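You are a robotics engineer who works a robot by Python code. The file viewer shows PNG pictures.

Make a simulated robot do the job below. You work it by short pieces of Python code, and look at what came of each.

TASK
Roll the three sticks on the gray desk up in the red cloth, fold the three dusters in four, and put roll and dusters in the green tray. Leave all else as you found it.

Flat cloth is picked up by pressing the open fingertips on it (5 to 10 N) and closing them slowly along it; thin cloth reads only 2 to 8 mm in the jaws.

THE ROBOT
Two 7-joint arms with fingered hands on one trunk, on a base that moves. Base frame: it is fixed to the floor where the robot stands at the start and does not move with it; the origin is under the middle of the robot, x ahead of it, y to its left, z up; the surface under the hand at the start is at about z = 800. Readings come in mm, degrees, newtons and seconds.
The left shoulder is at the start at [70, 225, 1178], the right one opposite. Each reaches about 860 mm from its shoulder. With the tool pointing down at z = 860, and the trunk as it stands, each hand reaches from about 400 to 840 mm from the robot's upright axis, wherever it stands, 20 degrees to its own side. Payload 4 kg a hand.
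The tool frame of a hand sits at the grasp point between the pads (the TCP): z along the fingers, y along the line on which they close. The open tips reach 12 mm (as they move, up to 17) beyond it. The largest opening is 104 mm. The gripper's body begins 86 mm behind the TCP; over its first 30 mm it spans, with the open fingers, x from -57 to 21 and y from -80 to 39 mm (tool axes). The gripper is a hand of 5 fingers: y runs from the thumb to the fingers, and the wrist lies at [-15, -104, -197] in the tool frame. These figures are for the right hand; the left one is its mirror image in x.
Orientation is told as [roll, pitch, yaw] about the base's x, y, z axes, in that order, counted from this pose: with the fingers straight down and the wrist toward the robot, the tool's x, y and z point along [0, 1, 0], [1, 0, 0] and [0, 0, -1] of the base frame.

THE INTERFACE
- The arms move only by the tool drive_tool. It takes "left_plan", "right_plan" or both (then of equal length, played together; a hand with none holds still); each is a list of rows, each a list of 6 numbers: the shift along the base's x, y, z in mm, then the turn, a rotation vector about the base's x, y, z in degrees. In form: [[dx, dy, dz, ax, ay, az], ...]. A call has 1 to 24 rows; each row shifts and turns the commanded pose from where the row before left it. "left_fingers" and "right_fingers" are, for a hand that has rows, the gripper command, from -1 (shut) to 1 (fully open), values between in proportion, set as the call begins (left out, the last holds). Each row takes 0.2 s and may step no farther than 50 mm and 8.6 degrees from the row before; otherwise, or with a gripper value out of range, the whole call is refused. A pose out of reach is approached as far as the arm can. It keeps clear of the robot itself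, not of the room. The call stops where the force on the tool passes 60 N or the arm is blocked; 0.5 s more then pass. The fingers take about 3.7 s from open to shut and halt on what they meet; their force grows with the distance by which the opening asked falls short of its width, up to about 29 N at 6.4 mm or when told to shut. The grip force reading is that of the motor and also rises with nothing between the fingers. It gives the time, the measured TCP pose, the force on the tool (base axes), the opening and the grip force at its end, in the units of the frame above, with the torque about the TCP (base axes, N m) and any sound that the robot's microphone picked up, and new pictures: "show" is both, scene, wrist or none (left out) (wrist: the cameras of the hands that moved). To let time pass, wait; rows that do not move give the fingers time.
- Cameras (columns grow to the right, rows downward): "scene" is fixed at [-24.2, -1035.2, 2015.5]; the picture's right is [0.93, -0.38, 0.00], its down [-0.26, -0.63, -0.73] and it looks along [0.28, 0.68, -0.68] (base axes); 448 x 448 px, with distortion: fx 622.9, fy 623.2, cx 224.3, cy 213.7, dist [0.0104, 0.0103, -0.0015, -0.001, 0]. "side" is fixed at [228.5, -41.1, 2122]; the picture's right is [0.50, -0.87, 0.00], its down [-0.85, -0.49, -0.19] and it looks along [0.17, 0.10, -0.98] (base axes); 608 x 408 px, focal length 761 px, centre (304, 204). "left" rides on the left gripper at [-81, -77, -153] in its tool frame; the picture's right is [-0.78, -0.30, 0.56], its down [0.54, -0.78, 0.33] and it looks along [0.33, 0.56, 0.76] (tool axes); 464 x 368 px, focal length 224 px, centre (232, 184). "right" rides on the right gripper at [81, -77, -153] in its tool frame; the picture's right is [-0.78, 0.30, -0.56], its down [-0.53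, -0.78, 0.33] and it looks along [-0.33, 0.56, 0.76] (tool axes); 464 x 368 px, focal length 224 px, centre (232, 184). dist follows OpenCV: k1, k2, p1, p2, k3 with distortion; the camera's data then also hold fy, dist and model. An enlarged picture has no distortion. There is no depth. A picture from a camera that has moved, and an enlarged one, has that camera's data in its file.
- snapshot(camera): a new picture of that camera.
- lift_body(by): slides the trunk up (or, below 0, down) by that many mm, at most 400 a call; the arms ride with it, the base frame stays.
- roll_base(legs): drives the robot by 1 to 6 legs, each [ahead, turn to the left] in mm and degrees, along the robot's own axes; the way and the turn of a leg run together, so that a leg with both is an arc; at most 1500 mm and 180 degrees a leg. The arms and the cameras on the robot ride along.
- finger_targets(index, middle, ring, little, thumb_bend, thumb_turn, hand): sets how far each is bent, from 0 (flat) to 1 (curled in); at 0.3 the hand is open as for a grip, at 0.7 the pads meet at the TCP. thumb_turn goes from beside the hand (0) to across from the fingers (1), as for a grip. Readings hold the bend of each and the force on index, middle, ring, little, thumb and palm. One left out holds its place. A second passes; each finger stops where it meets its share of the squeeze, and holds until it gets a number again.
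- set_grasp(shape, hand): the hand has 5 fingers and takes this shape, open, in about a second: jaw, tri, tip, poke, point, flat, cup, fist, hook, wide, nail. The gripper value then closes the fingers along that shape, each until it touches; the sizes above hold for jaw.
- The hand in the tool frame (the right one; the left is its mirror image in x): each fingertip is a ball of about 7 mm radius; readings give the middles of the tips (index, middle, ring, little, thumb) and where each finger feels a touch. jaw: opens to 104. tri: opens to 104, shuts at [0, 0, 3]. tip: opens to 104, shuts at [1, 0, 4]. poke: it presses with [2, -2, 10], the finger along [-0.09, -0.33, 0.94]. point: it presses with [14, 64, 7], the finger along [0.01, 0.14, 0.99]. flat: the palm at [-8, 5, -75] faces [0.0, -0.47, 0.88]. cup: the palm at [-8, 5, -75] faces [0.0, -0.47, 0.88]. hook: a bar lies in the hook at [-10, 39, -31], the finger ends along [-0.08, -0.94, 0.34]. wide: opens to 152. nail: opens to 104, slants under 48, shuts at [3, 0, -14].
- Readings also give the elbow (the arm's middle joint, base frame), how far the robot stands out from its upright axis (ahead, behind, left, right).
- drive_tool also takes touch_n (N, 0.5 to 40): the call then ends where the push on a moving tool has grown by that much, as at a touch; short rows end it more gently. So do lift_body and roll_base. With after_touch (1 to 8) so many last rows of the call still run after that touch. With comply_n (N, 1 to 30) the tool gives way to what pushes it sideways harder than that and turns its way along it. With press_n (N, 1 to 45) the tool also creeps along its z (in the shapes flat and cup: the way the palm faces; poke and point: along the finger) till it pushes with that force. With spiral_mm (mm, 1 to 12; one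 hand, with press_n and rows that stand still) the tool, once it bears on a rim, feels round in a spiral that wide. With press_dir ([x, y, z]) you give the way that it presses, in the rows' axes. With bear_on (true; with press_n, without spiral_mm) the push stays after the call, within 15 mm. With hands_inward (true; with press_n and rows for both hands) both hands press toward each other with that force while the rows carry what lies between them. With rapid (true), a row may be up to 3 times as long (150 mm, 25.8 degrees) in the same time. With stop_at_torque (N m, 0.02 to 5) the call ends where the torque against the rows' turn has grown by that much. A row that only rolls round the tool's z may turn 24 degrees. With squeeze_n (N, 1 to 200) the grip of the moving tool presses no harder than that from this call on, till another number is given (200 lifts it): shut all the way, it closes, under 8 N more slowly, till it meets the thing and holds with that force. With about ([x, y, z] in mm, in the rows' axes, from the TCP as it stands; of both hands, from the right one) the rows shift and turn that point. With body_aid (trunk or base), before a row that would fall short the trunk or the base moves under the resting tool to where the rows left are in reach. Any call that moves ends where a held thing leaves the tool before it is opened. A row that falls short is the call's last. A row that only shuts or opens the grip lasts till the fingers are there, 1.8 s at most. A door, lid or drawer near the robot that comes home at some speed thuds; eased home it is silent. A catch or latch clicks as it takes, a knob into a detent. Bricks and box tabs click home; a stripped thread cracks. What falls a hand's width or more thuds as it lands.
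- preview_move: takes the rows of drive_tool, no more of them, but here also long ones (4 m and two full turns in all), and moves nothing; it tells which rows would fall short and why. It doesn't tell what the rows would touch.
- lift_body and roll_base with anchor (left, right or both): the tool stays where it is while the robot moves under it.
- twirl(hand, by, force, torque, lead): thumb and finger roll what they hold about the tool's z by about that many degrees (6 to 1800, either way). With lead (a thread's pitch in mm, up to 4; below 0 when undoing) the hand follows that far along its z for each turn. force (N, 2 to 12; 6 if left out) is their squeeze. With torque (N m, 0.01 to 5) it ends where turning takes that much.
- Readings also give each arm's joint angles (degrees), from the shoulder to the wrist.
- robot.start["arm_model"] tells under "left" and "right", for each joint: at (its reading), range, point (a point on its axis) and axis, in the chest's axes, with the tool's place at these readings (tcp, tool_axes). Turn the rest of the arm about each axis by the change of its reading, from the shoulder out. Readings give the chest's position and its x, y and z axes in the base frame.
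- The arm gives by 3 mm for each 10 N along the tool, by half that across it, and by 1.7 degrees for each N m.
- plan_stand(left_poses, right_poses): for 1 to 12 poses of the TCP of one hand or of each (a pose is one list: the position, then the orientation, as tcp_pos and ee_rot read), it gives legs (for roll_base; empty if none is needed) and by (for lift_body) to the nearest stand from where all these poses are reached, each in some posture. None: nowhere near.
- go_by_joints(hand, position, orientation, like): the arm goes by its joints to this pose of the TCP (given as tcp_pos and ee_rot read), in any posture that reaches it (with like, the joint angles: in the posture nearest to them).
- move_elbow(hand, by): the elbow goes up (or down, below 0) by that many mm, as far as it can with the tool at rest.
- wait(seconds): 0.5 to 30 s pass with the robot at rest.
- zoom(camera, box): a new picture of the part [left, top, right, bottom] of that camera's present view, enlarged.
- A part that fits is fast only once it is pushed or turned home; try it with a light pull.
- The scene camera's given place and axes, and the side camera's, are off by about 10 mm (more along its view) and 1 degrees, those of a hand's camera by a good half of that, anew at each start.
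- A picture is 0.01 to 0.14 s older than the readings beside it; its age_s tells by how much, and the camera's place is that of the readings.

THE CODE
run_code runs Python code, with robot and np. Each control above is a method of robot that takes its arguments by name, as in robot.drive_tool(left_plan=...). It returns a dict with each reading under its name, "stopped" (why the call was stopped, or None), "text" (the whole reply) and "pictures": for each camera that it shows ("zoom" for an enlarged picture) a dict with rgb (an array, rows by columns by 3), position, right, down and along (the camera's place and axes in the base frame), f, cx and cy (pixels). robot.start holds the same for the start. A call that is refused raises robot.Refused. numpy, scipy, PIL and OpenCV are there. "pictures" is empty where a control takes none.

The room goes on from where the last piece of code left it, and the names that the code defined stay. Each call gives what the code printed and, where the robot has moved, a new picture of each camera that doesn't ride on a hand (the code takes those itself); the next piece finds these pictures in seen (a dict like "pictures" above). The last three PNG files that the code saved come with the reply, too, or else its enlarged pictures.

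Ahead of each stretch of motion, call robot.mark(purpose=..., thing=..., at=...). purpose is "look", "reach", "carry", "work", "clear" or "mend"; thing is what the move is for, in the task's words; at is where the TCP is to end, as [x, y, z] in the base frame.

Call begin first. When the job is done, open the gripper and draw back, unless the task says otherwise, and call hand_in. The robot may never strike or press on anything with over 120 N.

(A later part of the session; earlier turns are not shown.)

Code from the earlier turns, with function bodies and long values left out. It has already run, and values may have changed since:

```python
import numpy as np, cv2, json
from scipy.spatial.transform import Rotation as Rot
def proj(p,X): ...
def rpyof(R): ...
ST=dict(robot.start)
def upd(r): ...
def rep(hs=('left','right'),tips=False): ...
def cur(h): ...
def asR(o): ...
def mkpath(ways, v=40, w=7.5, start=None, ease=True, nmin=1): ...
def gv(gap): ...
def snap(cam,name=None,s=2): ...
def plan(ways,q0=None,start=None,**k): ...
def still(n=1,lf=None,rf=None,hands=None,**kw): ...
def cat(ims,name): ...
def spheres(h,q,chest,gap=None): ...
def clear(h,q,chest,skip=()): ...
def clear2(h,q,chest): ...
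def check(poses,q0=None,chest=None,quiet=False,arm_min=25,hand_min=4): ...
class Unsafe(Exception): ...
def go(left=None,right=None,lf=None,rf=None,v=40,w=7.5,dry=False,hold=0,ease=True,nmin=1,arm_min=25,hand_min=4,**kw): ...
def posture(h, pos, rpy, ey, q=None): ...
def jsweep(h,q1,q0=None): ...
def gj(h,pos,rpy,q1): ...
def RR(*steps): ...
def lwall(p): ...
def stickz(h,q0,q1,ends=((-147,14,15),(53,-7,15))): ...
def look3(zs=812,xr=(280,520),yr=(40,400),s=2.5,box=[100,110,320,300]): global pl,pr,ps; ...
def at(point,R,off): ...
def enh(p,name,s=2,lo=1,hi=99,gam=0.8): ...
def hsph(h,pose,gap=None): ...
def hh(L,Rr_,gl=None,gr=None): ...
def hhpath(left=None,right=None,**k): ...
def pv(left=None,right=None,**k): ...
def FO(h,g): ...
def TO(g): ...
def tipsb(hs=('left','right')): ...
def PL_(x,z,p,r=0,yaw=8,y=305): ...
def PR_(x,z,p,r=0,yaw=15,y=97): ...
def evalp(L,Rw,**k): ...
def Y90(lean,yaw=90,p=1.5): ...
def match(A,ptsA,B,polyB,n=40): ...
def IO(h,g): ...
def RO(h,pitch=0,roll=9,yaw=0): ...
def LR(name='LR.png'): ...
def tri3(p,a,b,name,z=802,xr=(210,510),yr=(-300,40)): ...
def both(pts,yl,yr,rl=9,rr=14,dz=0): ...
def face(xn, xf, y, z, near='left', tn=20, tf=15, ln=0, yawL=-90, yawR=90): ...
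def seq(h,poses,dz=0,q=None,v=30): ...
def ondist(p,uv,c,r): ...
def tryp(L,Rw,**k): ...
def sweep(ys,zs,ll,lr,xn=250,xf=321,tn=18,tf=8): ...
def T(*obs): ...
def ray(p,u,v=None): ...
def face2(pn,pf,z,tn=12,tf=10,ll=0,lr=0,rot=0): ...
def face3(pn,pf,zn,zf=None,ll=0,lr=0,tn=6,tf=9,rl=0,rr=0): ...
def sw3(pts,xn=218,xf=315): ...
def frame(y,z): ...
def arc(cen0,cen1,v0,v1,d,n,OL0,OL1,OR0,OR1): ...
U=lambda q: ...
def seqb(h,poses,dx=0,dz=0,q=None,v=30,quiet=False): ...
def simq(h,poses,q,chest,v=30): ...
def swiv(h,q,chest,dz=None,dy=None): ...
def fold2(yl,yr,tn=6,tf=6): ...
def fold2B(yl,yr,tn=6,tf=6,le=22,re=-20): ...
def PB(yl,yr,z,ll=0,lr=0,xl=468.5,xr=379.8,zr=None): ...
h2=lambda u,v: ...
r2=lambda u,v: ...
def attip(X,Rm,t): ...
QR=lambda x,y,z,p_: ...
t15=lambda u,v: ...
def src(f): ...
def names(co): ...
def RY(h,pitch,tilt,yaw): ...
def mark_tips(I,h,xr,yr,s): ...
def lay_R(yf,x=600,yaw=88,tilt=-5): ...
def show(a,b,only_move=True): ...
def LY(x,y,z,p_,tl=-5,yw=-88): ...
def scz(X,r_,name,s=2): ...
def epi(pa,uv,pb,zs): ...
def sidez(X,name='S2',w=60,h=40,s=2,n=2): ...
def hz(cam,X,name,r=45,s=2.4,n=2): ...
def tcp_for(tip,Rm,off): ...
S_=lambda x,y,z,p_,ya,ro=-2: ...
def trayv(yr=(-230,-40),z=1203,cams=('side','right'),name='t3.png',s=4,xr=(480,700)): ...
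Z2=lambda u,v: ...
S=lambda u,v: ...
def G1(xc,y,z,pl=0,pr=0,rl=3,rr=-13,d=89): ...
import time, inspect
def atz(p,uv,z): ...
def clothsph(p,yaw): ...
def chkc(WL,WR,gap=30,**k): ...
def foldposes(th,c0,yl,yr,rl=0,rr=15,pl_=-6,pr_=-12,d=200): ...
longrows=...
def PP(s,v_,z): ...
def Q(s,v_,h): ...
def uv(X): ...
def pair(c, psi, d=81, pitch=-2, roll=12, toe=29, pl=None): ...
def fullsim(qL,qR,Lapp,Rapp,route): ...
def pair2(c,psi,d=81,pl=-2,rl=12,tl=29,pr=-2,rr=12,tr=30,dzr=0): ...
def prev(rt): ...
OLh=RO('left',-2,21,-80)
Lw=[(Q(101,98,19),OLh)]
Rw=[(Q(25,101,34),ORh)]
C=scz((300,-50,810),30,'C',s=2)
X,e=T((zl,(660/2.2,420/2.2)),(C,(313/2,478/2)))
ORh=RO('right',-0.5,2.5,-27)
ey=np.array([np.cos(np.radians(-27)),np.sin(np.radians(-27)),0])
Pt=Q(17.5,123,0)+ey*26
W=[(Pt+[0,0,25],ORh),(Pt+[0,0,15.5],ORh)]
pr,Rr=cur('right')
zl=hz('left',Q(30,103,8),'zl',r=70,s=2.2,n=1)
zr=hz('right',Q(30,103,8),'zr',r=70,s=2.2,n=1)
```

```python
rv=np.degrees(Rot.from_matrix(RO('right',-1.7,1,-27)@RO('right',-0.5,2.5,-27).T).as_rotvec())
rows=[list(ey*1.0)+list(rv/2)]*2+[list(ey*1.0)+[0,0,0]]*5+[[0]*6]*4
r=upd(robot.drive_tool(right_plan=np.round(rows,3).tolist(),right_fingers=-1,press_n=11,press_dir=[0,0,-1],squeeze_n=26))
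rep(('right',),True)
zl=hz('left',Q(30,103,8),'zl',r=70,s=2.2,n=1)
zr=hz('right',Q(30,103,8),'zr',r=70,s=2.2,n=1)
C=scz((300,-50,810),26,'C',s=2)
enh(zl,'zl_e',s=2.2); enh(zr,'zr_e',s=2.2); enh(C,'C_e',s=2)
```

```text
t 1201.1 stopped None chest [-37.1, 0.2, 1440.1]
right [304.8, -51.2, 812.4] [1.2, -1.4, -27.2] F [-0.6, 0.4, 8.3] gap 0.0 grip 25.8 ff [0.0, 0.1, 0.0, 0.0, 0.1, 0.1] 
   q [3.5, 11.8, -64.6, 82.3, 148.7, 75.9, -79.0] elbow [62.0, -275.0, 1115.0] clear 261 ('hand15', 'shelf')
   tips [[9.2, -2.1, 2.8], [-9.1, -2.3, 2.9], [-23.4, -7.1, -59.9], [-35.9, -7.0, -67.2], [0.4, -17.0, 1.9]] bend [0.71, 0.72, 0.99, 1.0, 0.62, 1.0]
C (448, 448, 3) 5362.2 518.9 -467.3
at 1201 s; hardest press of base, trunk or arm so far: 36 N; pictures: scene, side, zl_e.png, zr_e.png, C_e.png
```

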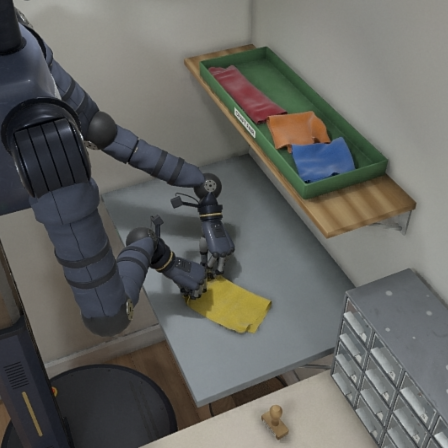

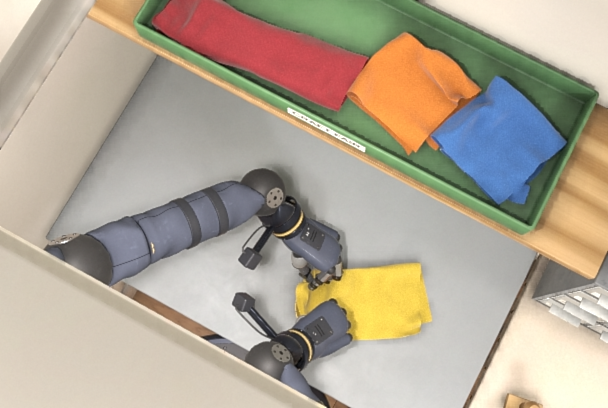

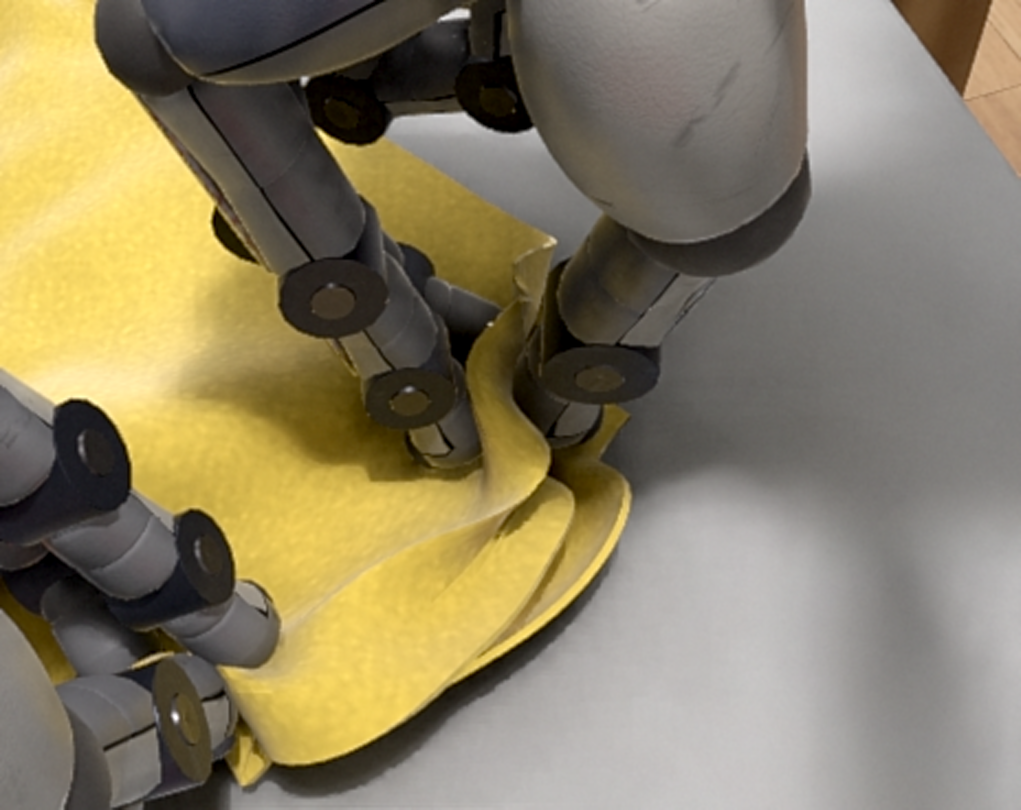

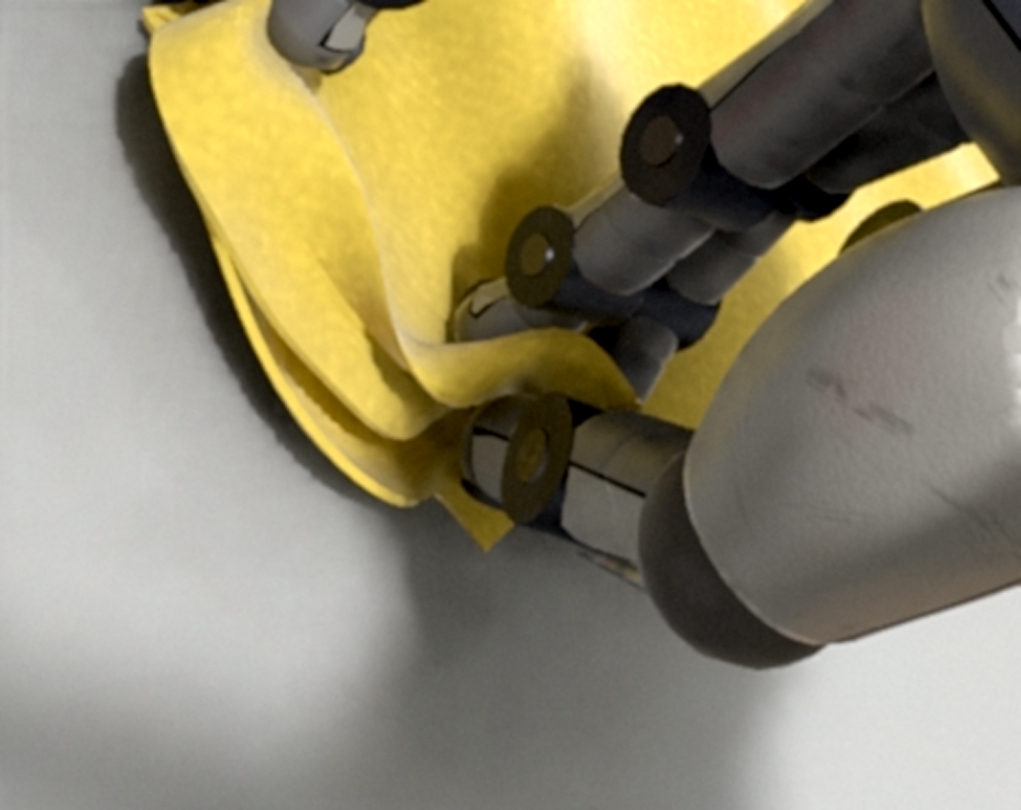

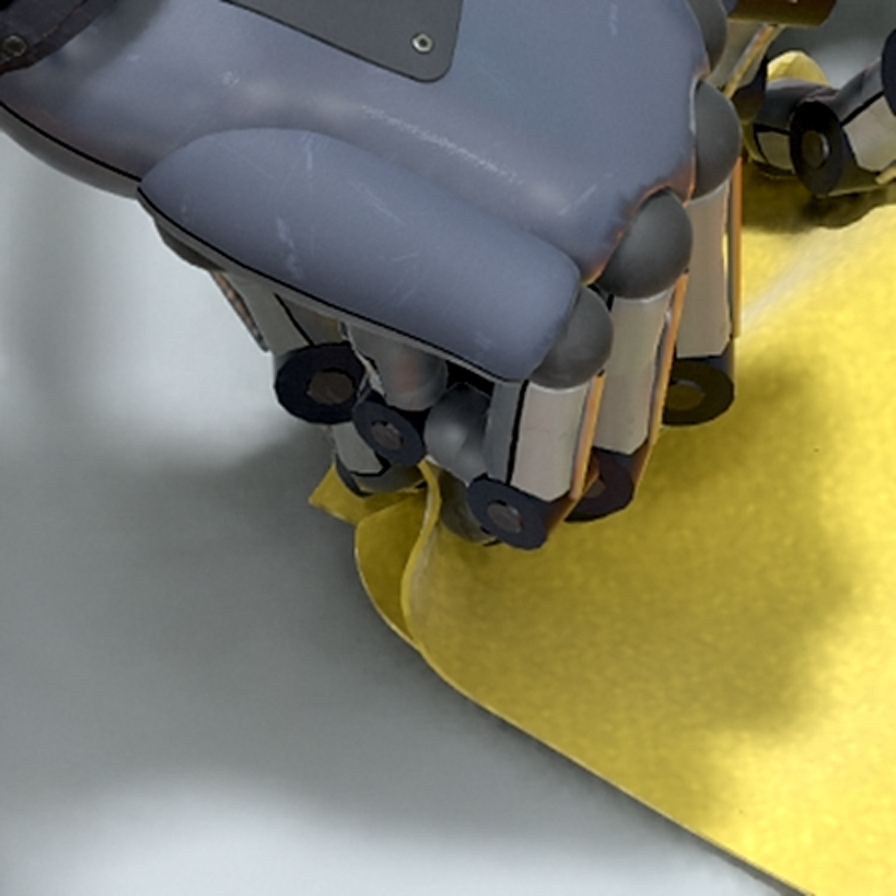

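```python
pr,_=cur('right'); pl,_=cur('left'); print(uv(pl),uv(pr))
robot.mark(purpose='carry',thing='yellow duster (to the tray, for the second fold)',at=[532,-12,1455])
Lw=[(Q(101,98,29),RO('left',-2,20,-80)),(Q(100,84,62),RO('left',-3,15,-79))]
Rw=[(Q(31,93,24),RO('right',-2,3,-26)),(Q(28,80,56),RO('right',-5,12,-21))]
print(evalp(Lw,Rw,v=8))
r=go(Lw,Rw,v=8,hand_min=0)
time.sleep(0.8)
rep(tips=True)
zl=hz('left',Q(55,85,35),'zl',r=110,s=2.4,n=1)
zr=hz('right',Q(55,85,35),'zr',r=110,s=2.4,n=1)
C=scz((320,-60,825),45,'C',s=2)
enh(zl,'zl_e',s=2.2); enh(zr,'zr_e',s=2.2); enh(C,'C_e',s=2)
```

```text
[101.   98.3  19.6] [31.1 93.5 12.4]
{'left': (92, 54, 285, 32, np.float64(0.0)), 'right': (192, 51, -279, 15, np.float64(0.0)), 'hh': (9, 15, 15)}
t 1203.1 stopped None chest [-36.2, -0.1, 1440.1]
left [364.7, -15.6, 861.4] [-15.4, -3.2, -79.1] F [-1.3, 0.5, -1.1] gap 0.8 grip 15.9 ff [0.0, 0.1, 0.0, 0.1, 0.1, 0.0] 
   q [23.4, 13.1, -50.8, 65.8, 71.1, -56.9, -55.2] elbow [174.0, 284.0, 1147.0] clear 93 ('fore0.0', 'lwall')
   tips [[-9.3, 3.5, 5.2], [8.9, 10.9, 1.8], [24.9, -3.9, -64.6], [36.9, -4.1, -69.7], [2.2, -4.0, 2.9]] bend [0.68, 0.69, 1.0, 1.0, 0.72, 1.0]
right [310.7, -65.1, 852.5] [11.6, -5.3, -21.0] F [3.2, 1.1, 0.6] gap 0.0 grip 26.2 ff [0.0, 0.1, 0.1, 0.0, 0.0, 0.0] 
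   q [1.0, 22.9, -65.5, 95.9, 145.1, 67.1, -75.8] elbow [47.0, -337.0, 1129.0] clear 259 ('hand15', 'shelf')
   tips [[9.6, -0.1, 3.1], [-9.1, -2.3, 2.9], [-25.4, -4.3, -65.1], [-37.6, -4.5, -71.4], [1.0, -15.6, 3.6]] bend [0.71, 0.72, 1.0, 1.0, 0.63, 1.0]
C (448, 448, 3) 3100.0 349.8 -156.0
at 1203 s; hardest press of base, trunk or arm so far: 36 N; pictures: scene, side, zl_e.png, zr_e.png, C_e.png
```

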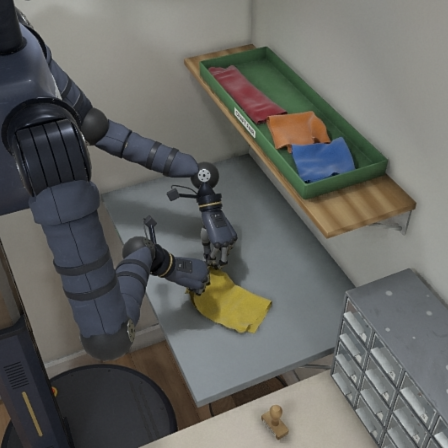

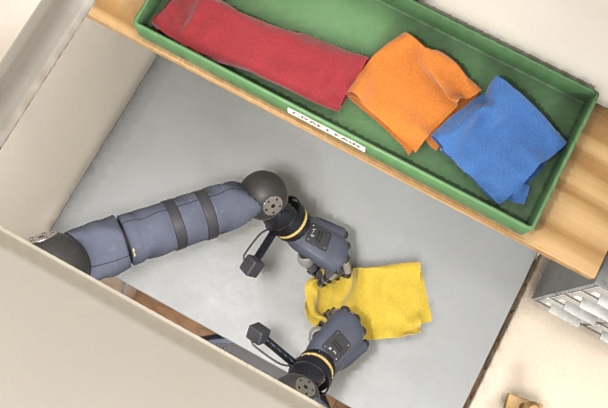

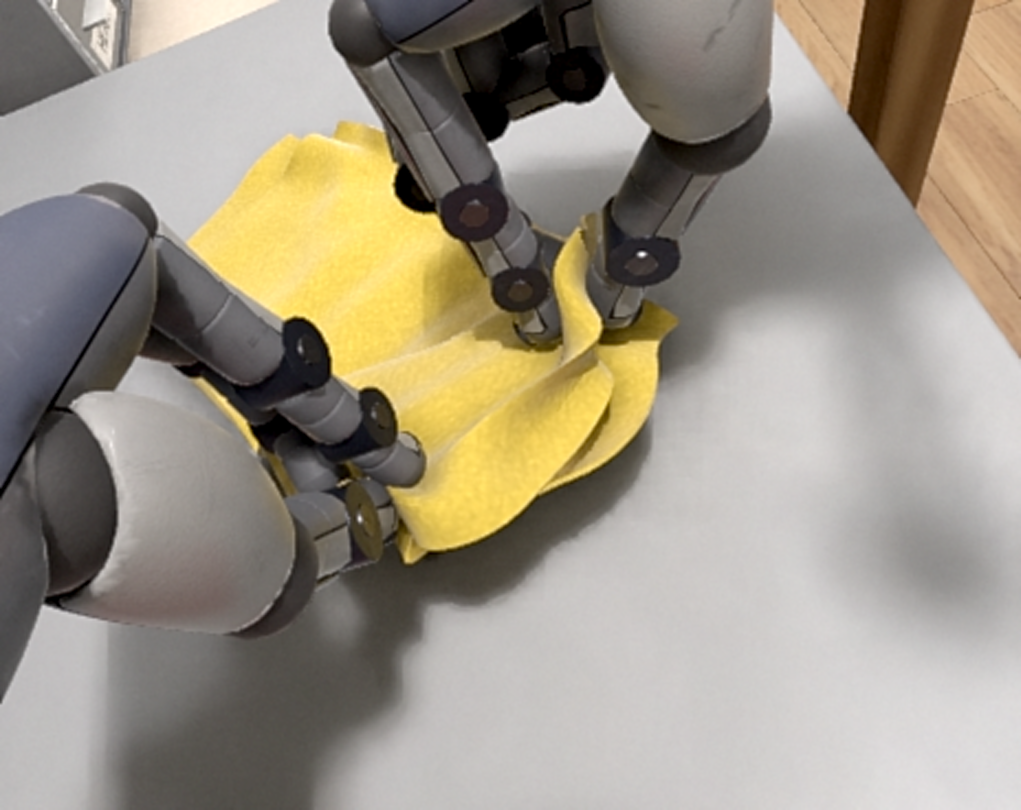

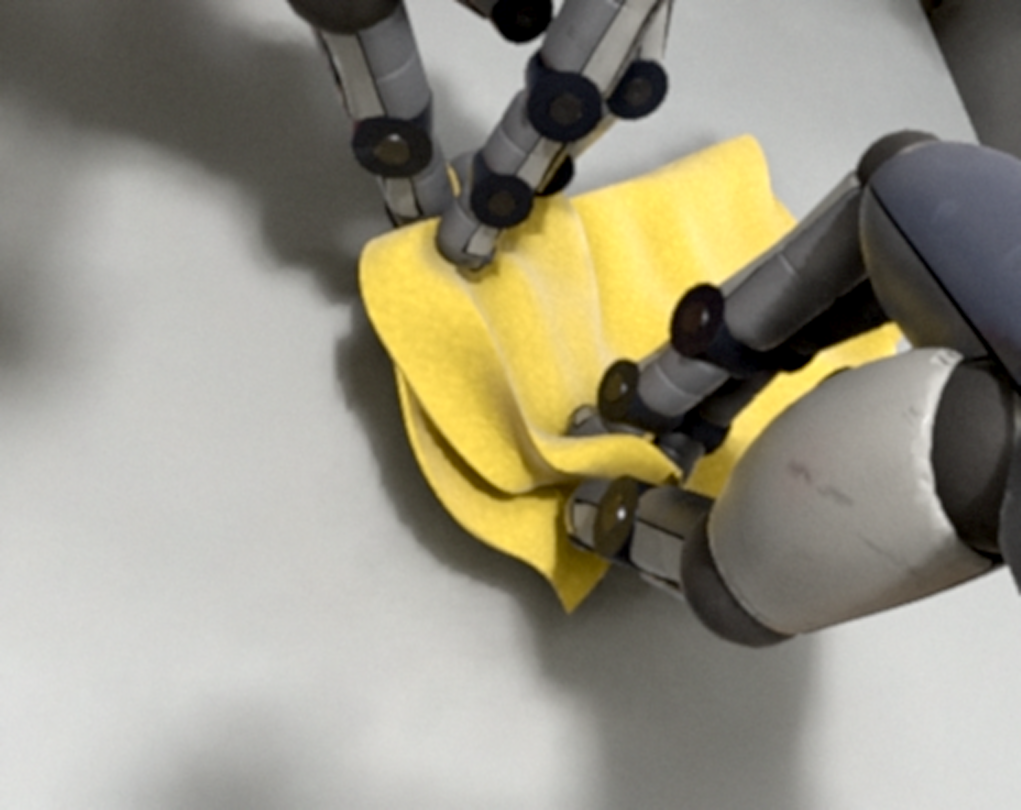

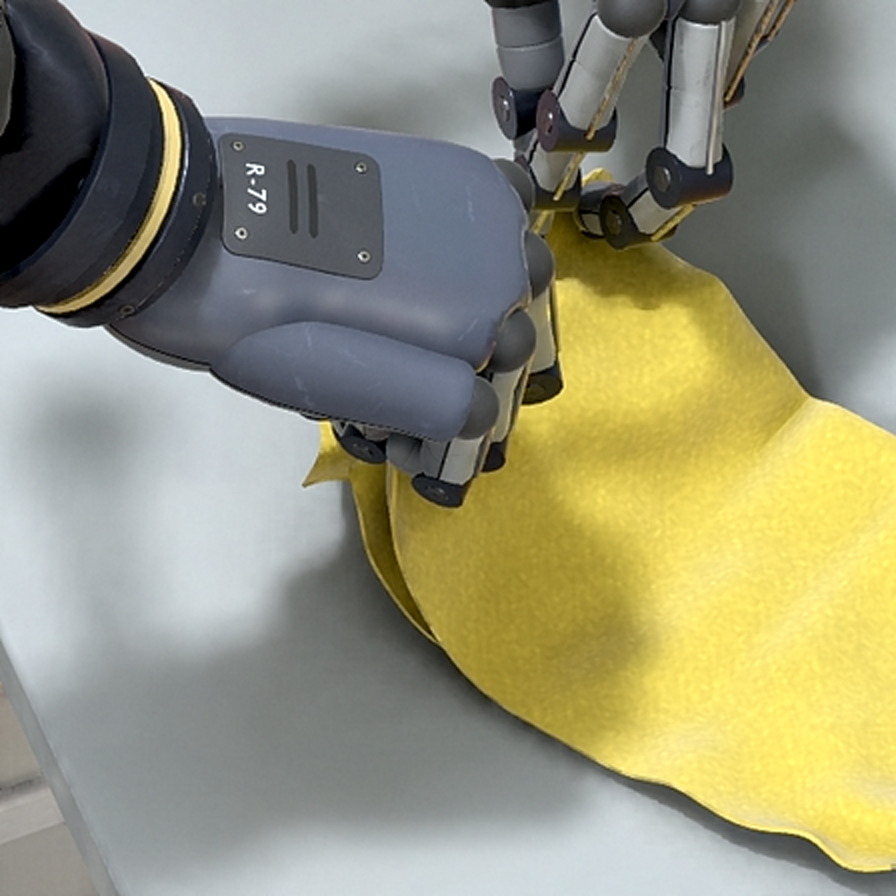

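```python
oL=(0.6,1.5,3.3); oR=(0,-8,3)
pl,Rl_=cur('left'); pr,Rr=cur('right'); XL=np.array(pl)+asR(Rl_)@oL; XR=np.array(pr)+asR(Rr)@oR; print(XL.round(1),XR.round(1),np.linalg.norm(XL-XR), np.degrees(np.arctan2(*(XL-XR)[[1,0]]))-90)
def pair3(c,psi,d=76,pl=-3,rl=15,tl=29,pr=-5,rr=14,tr=30,dzr=-14):
    f=np.array([np.cos(np.radians(psi)),np.sin(np.radians(psi)),0]); s=np.array([-f[1],f[0],0]); c=np.array(c,float)
    return attip(c+s*d/2,RO('left',pl,rl,psi-tl),oL),attip(c-s*d/2+[0,0,dzr],RO('right',pr,rr,psi+tr),oR)
def prev2(rt,v=22,w=6):
    L=[w_[0] for w_ in rt]; R_=[w_[1] for w_ in rt]
    rows,poses=mkpath({'left':L,'right':R_},v=v,w=w); n=len(rows['left'])
    idx=np.unique(np.linspace(0,n-1,min(n,24)).round().astype(int))
    t=robot.preview_move(left_plan=longrows('left',[poses['left'][i] for i in idx]),right_plan=longrows('right',[poses['right'][i] for i in idx]))['text']
    return n,[l[:170] for l in t.split('\n') if 'fingertips' not in l],min(hh(a_,b_,0,0)[0] for a_,b_ in zip(poses['left'],poses['right']))
tailP=[pair3((372,-75,1135),0,rr=24,rl=18,pr=-12,pl=-10),pair3((376,-48,1235),0,rr=24,rl=22,pr=-16,pl=-16),pair3((400,-25,1370),0,rr=22,rl=22,pr=-22,pl=-22),pair3((450,-15,1455),0,rr=20,rl=20,pr=-26,pl=-26),pair3((530,-12,1450),0,rr=20,rl=20,pr=-26,pl=-26)]
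for k,(rr_,pr_,tr_,yc) in enumerate([(28,-15,55,-120),(32,-20,58,-125),(34,-22,62,-135),(26,-15,50,-120),(34,-25,50,-120),(36,-25,65,-140)]):
    head=[pair3((352,-68,895),-46,rr=(14+rr_)/2,tr=(30+tr_)/2,pr=pr_/2-2),pair3((372,yc+10,945),-35,rr=rr_-2,tr=tr_-5,pr=pr_),pair3((378,yc,1005),-22,rr=rr_,tr=tr_,pr=pr_),pair3((375,yc+20,1065),-8,rr=rr_-2,rl=16,pr=pr_+3,pl=-8,tr=(tr_+30)/2)]
    print(k,prev2(head+tailP))
```

```text
[364.7 -17.3 858.1] [303.7 -61.8 848.8] 76.05532404112097 -53.90465080604629
0 (37, ['every row is in reach'], 38)
1 (38, ['every row is in reach'], 38)
2 (40, ['every row is in reach'], 38)
3 (37, ['right hand would fall short: row 14, 15, 16, 17, 18, 19, 20, 21, 22 (row 14: joint 3, 5 at its end (1 is at the shoulder); short by 23.0 mm and 1.0 degrees; another postu'], 38)
4 (38, ['every row is in reach'], 39)
5 (41, ['every row is in reach'], 38)
at 1203 s; hardest press of base, trunk or arm so far: 36 N; pictures: scene, side
```

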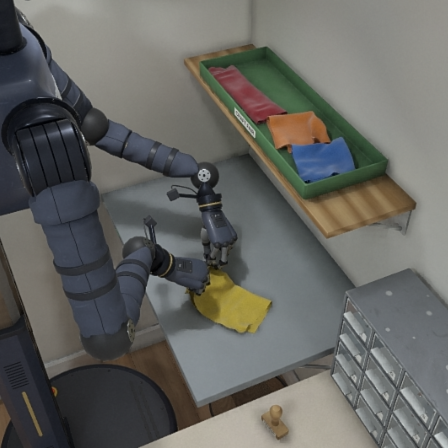

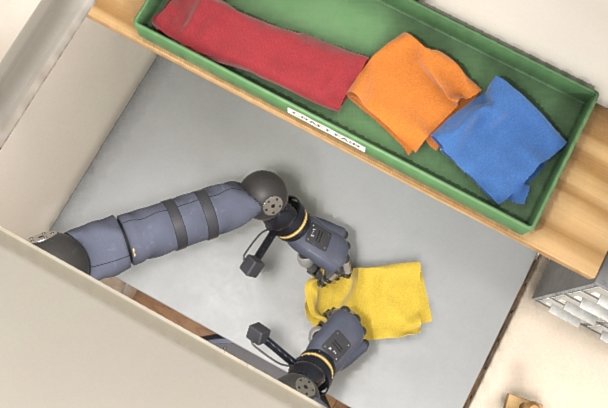

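```python
rr_,pr_,tr_,yc=(32,-20,58,-125)
head=[pair3((352,-68,895),-46,rr=(14+rr_)/2,tr=(30+tr_)/2,pr=pr_/2-2),pair3((372,yc+10,945),-35,rr=rr_-2,tr=tr_-5,pr=pr_),pair3((376,yc,1005),-22,rr=rr_,tr=tr_,pr=pr_),pair3((372,yc+25,1070),-6,rr=rr_-3,rl=16,pr=pr_+3,pl=-8,tr=42)]
L=[w_[0] for w_ in head]; R_=[w_[1] for w_ in head]
print(evalp(L,R_,v=18,w=5))
r=go(L,R_,v=18,w=5)
time.sleep(1.5)
rep()
C=scz((372,-100,965),60,'C',s=2)
S2=sidez((372,-100,1000),w=60,h=40,s=2,n=1)
a,b=LR()
```

```text
{'left': (89, 47, 288, 28, np.float64(0.0)), 'right': (175, 58, -347, 19, np.float64(0.0)), 'hh': (38, 0, 0)}
t 1207.5 stopped None chest [-36.4, -0.3, 1440.1]
left [375.2, -60.8, 1072.6] [-15.9, -7.9, -34.9] F [-0.4, -2.2, -1.4] gap 0.8 grip 16.0 ff [0.0, 0.1, 0.0, 0.1, 0.1, 0.0] 
   q [13.9, 14.4, -44.4, 116.1, 22.0, -67.3, 21.7] elbow [125.0, 294.0, 1130.0] clear 47 ('hand8', 'shelf')
right [374.1, -135.3, 1060.2] [29.2, -17.3, 35.7] F [1.6, 1.5, 2.1] gap 0.0 grip 26.1 ff [0.1, 0.0, 0.0, 0.0, 0.0, 0.1] 
   q [16.3, 61.1, -50.2, 112.3, 97.5, -21.9, -20.9] elbow [94.0, -507.0, 1278.0] clear 59 ('hand8', 'shelf')
C (448, 448, 3) 2323.9 228.6 66.1
at 1209 s; hardest press of base, trunk or arm so far: 36 N; pictures: scene, side, C_e.png, S2_e.png, LR.png
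```

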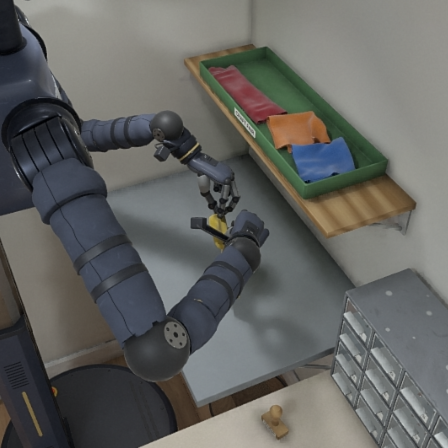

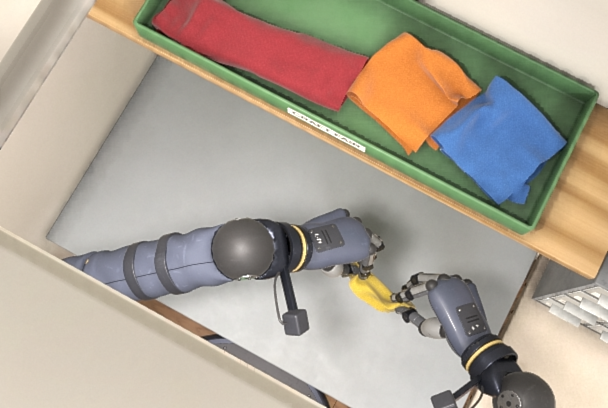

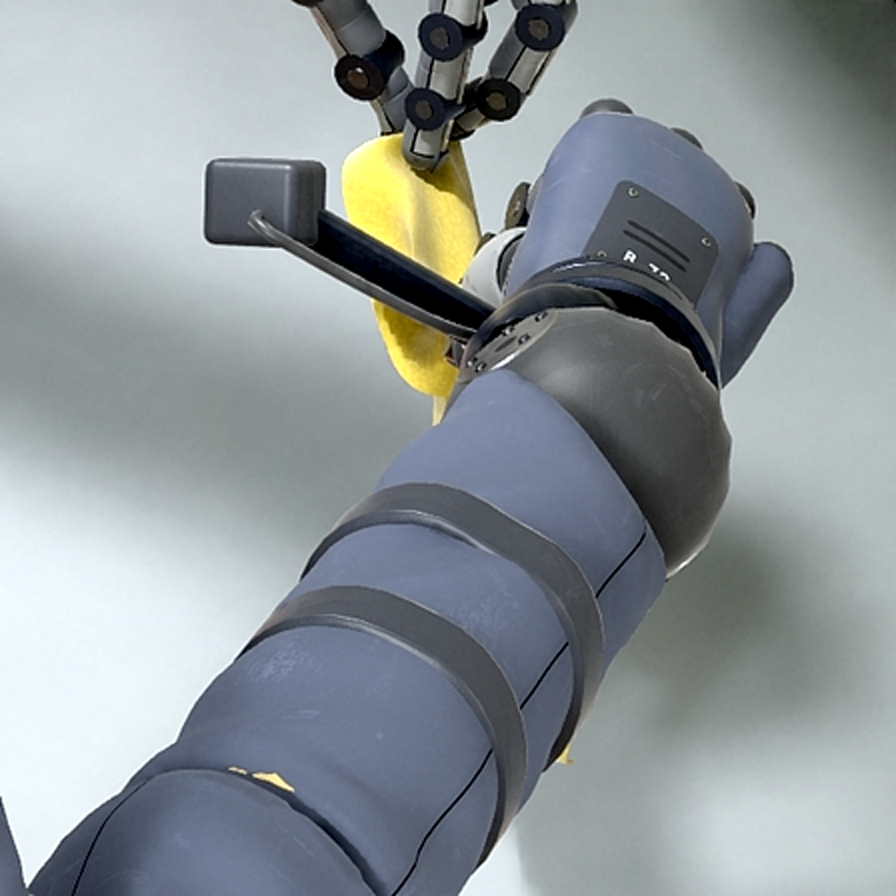

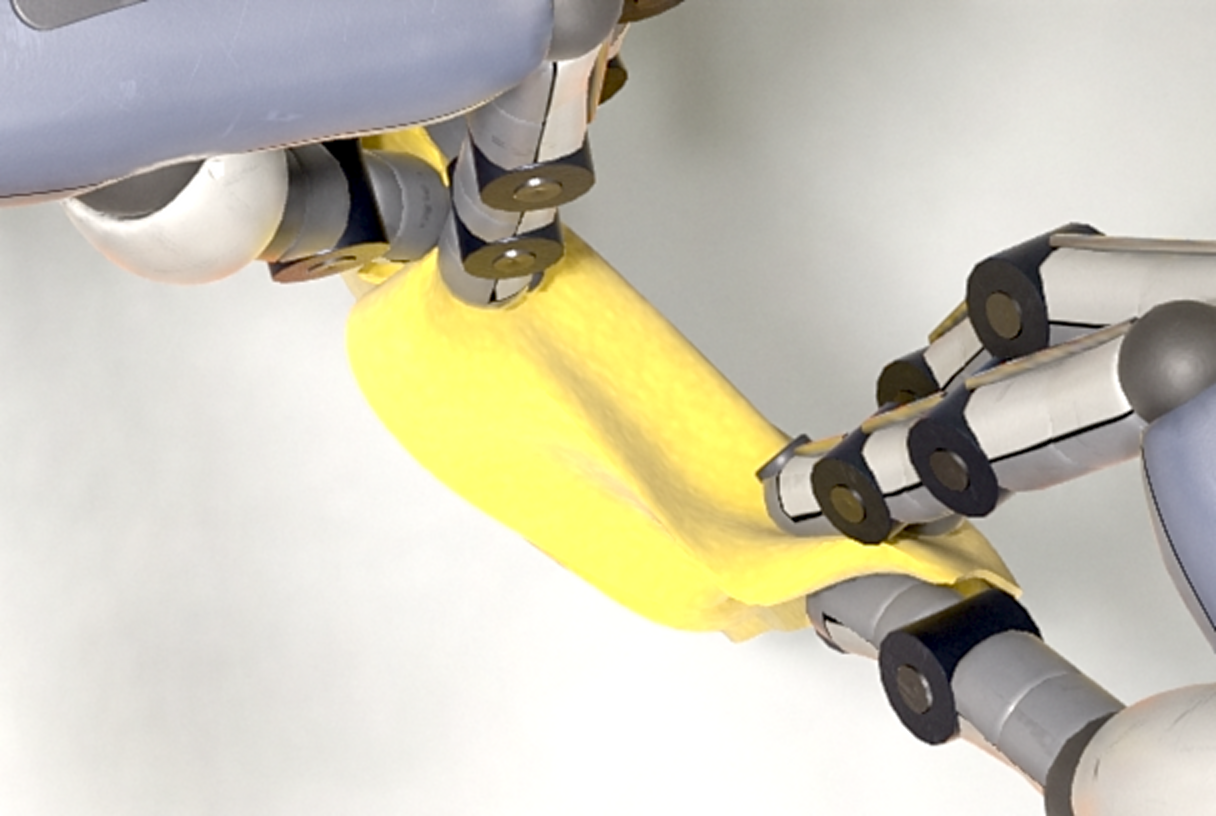

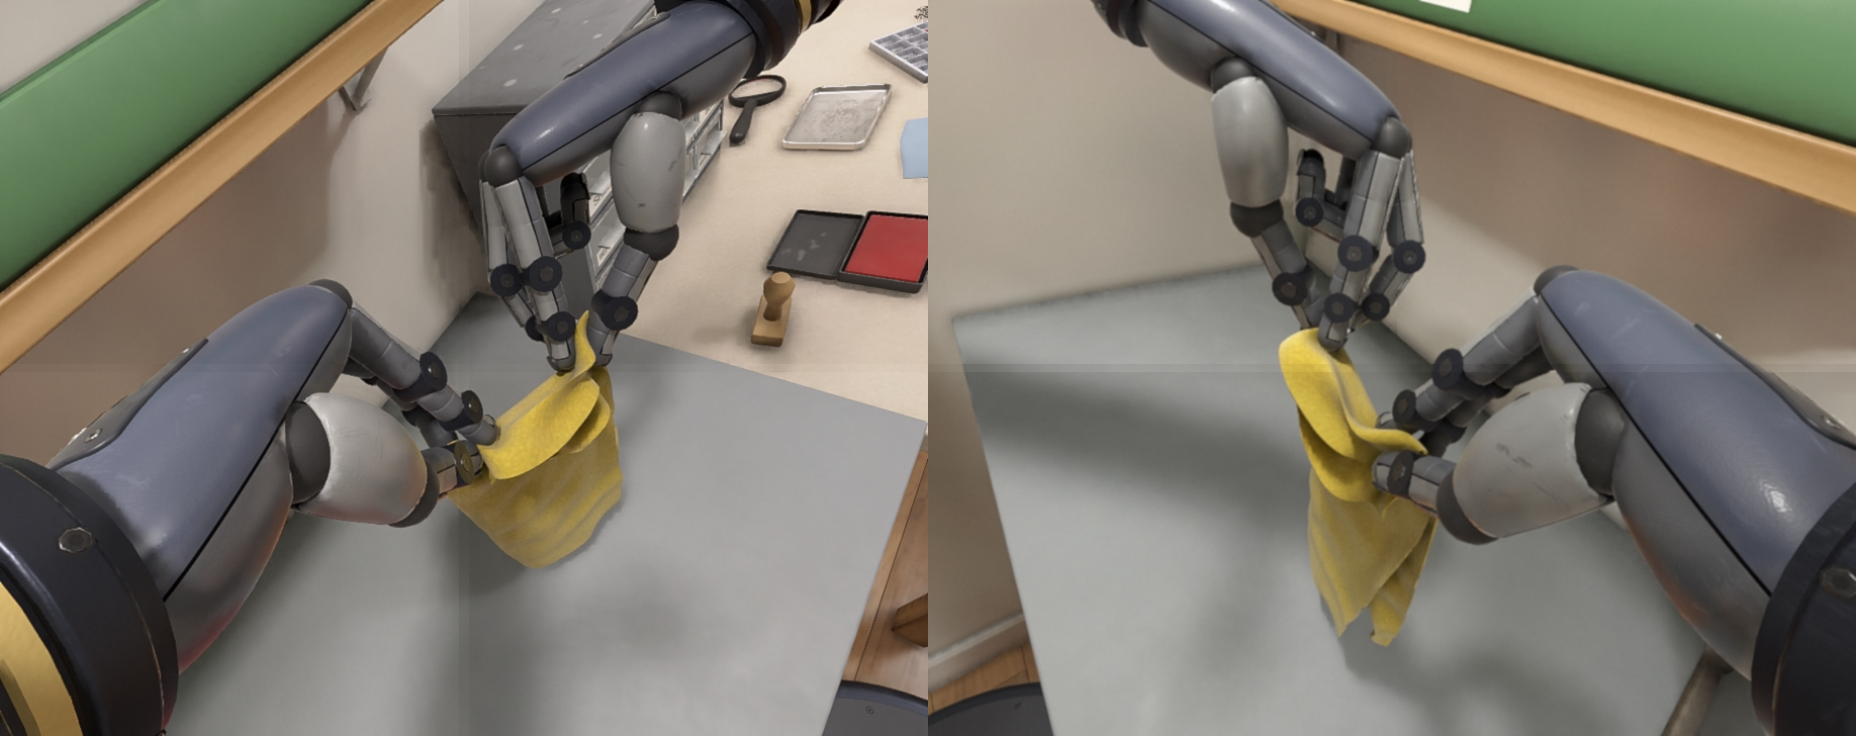

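```python
zl=hz('left',(372,-100,940),'zl',r=62,s=2.3,n=3)
zr=hz('right',(372,-115,940),'zr',r=62,s=2.3,n=3)
```

```text
at 1209 s; hardest press of base, trunk or arm so far: 36 N; pictures: zl_e.png, zr_e.png
```

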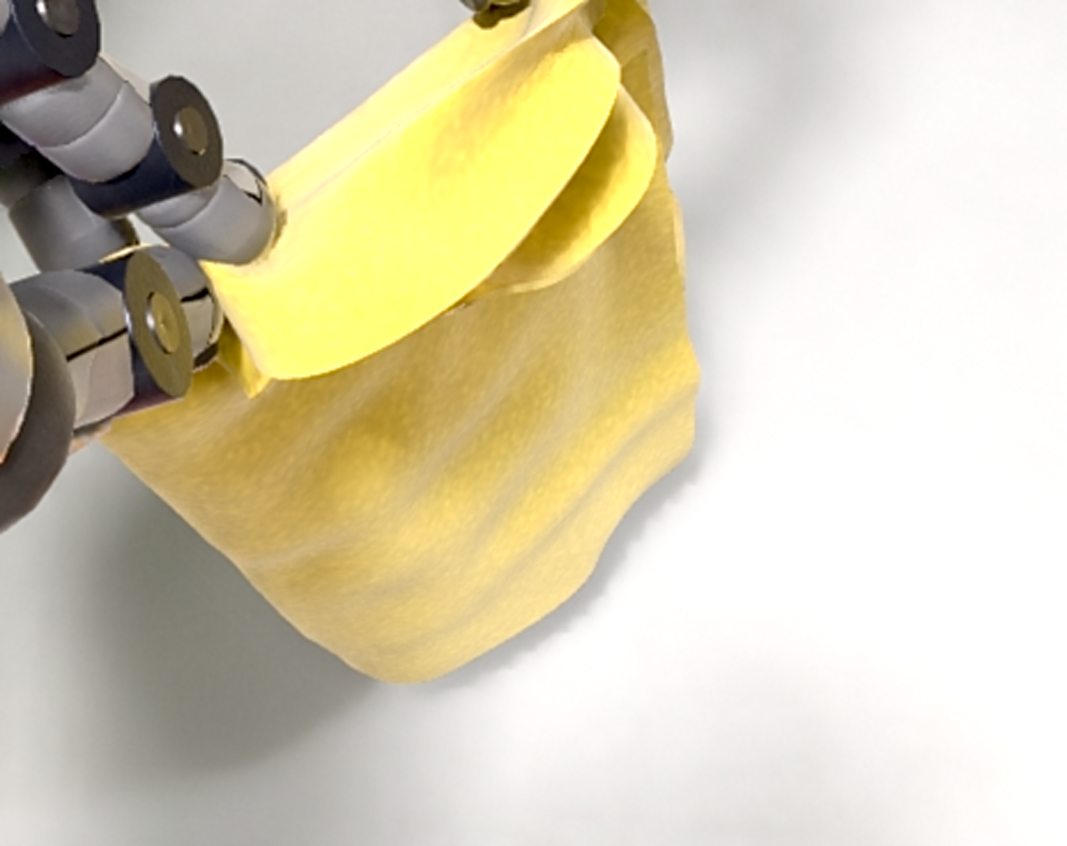

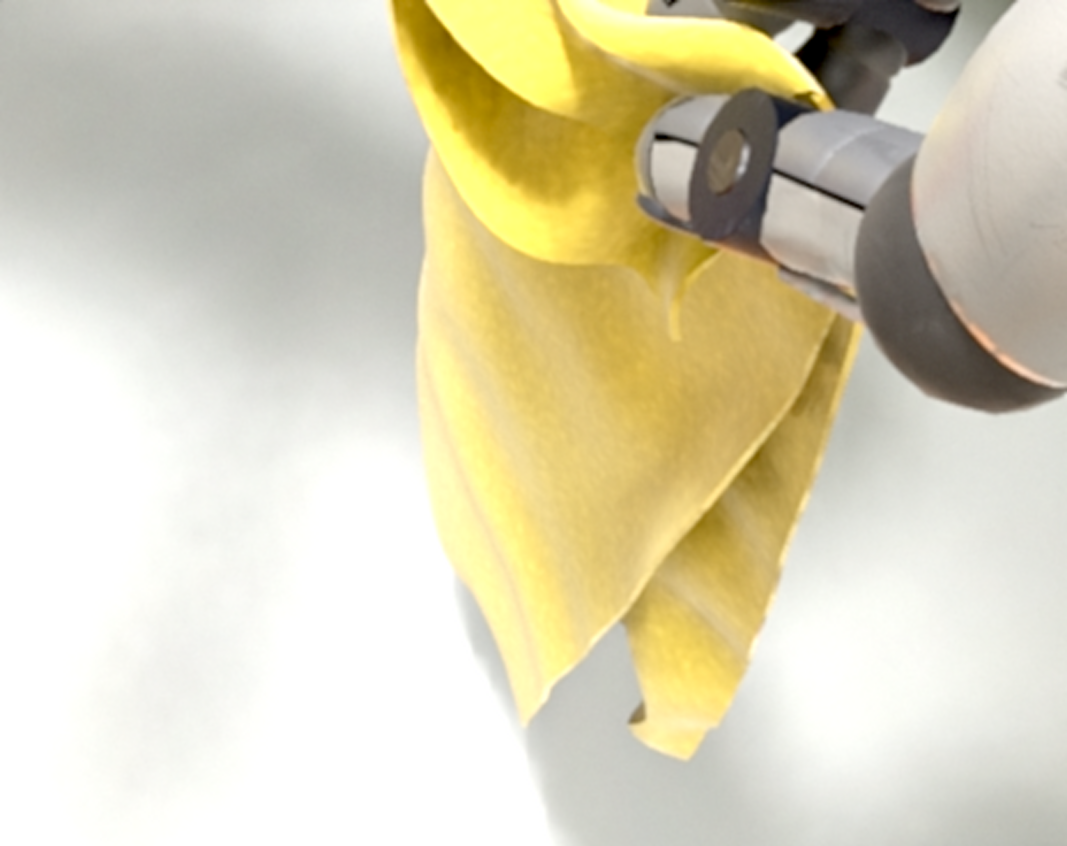

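```python
print('B',T((zr,(527/2.3,726/2.3)),(zl,(692/2.3,452/2.3))))
print('C',T((zr,(688/2.3,758/2.3)),(C,(572/2,763/2))))
for z in (850,860,870,880):
    X=atz(zl,(405/2.3,683/2.3),z); print(z,X.round(0),(2.3*proj(zr,X)).round(0))
pl,Rl_=cur('left'); pr,Rr=cur('right'); print((np.array(pl)+asR(Rl_)@oL).round(1),(np.array(pr)+asR(Rr)@oR).round(1))
Ct=scz((590,-70,1210),48,'Ct',s=2.2)
St=sidez((590,-70,1210),w=120,h=80,s=2,n=2,name='St')
```

```text
B (array([ 367.6, -134.3,  852.5]), [0.9, 0.9])
C (array([ 384.6, -161.9,  875.4]), [0.5, 0.5])
850 [396. -51. 850.] [394. 379.]
860 [393. -51. 860.] [384. 362.]
870 [390. -50. 870.] [373. 344.]
880 [387. -50. 880.] [361. 326.]
[ 376.6  -62.2 1069.5] [ 367.7 -138.1 1055.3]
Ct (448, 448, 3) 2906.9 -166.7 562.6
at 1209 s; hardest press of base, trunk or arm so far: 36 N; pictures: Ct.png, Ct_e.png, St_e.png
```

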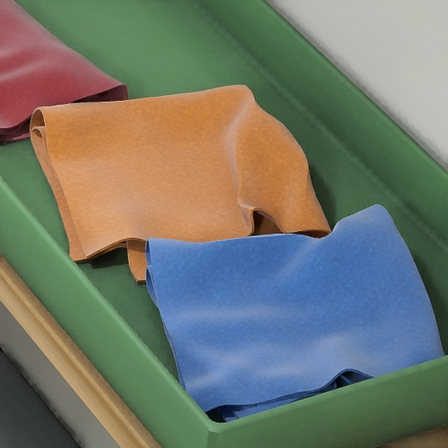

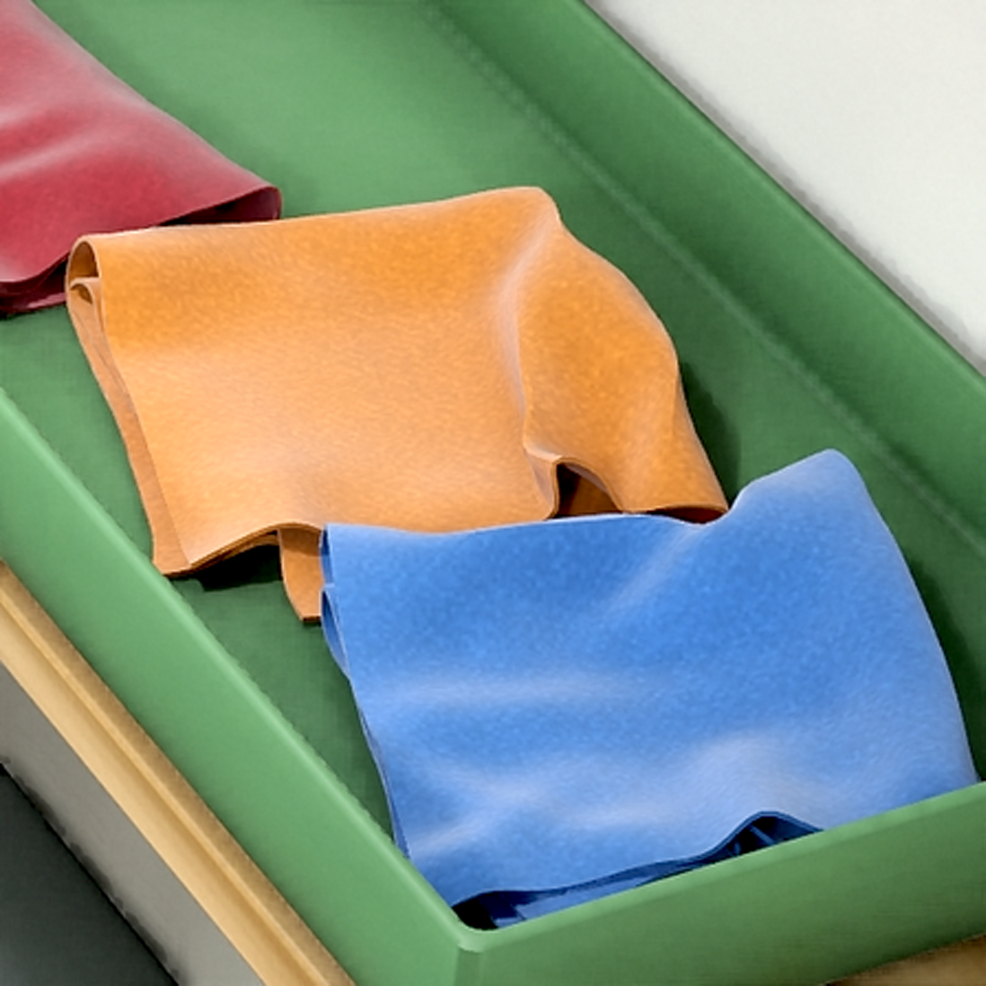

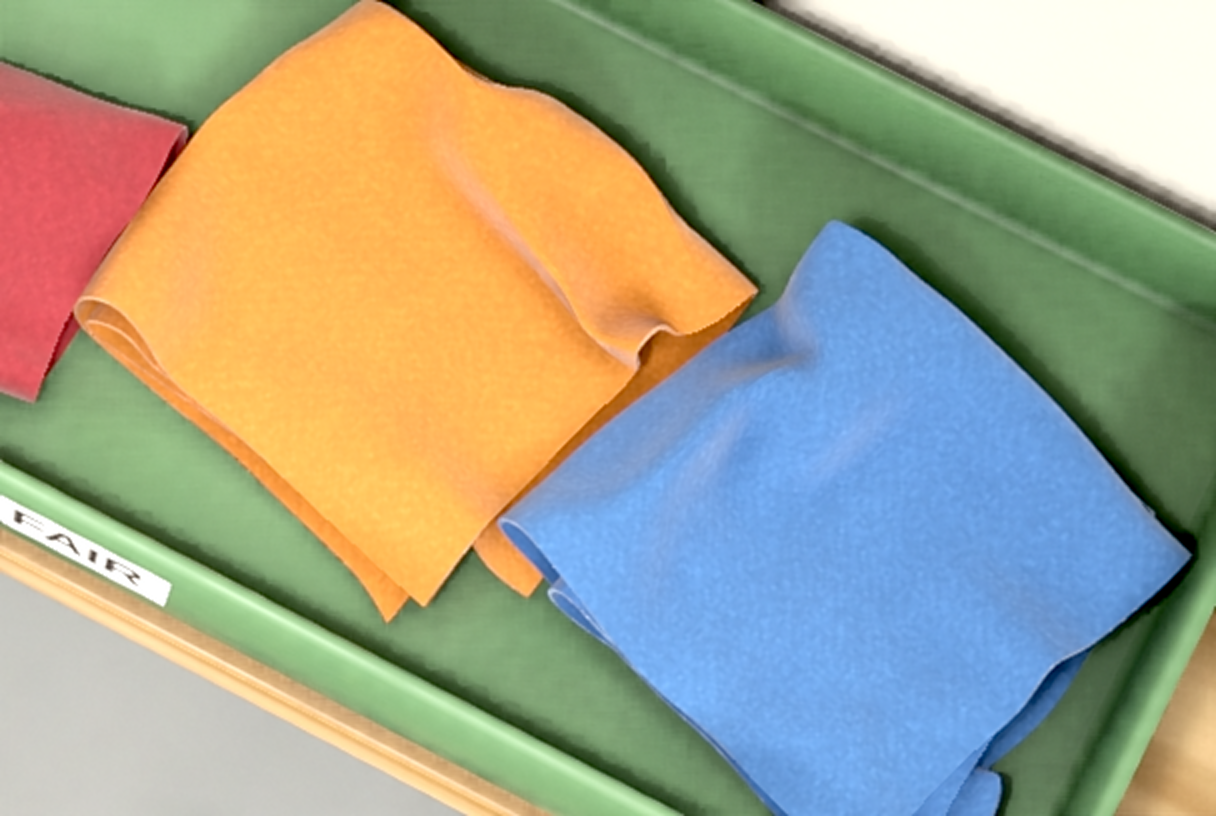

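```python
for nm,s_,c_ in [('or near corner',(425,603),(192,565)),('or low corner',(390,622),(165,575)),('or tab',(528,597),(303,620)),('or loop top',(92,297),(85,236)),('or pleat top',(660,327),(558,457)),('or pleat foot',(637,367),(553,510)),('or far R',(757,291),(727,510)),('or far L',(372,0),(540,190)),('or near ripple',(480,535),(283,525)),('bl loop',(505,520),(325,524)),('bl far L',(835,222),(833,452)),('bl ripple',(1055,665),(770,815)),('bl notch',(775,305),(715,520)),('roll end',(186,128),(278,190))]:
    X,e=T((St,(s_[0]/2,s_[1]/2)),(Ct,(c_[0]/2.2,c_[1]/2.2))); print(nm,X,e)
o=trayv(yr=(-230,150),z=1206,cams=('side',),xr=(480,700))
```

```text
or near corner [ 526.3  -53.  1200. ] [0.2, 0.2]
or low corner [ 520.9  -48.1 1195.1] [1.8, 1.8]
or tab [ 542.   -74.8 1195.4] [0.3, 0.3]
or loop top [ 553.    56.  1211.1] [1.2, 1.2]
or pleat top [ 608.7  -70.1 1217.3] [3.2, 3.2]
or pleat foot [ 605.2  -70.9 1203.5] [0.4, 0.4]
or far R [ 637.8  -88.2 1205.1] [0.0, 0.0]
or far L [ 658.    32.2 1209.9] [0.7, 0.7]
or near ripple [ 546.   -56.8 1207.3] [0.1, 0.1]
bl loop [ 553.3  -60.6 1207.6] [1.0, 1.0]
bl far L [ 657.1  -96.5 1220. ] [0.2, 0.2]
bl ripple [ 583.4 -194.6 1215.3] [0.5, 0.5]
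bl notch [ 633.5  -93.2 1207.9] [1.8, 1.8]
roll end [ 603.9   57.2 1209.6] [0.3, 0.3]
at 1209 s; hardest press of base, trunk or arm so far: 36 N; pictures: t3.png
```

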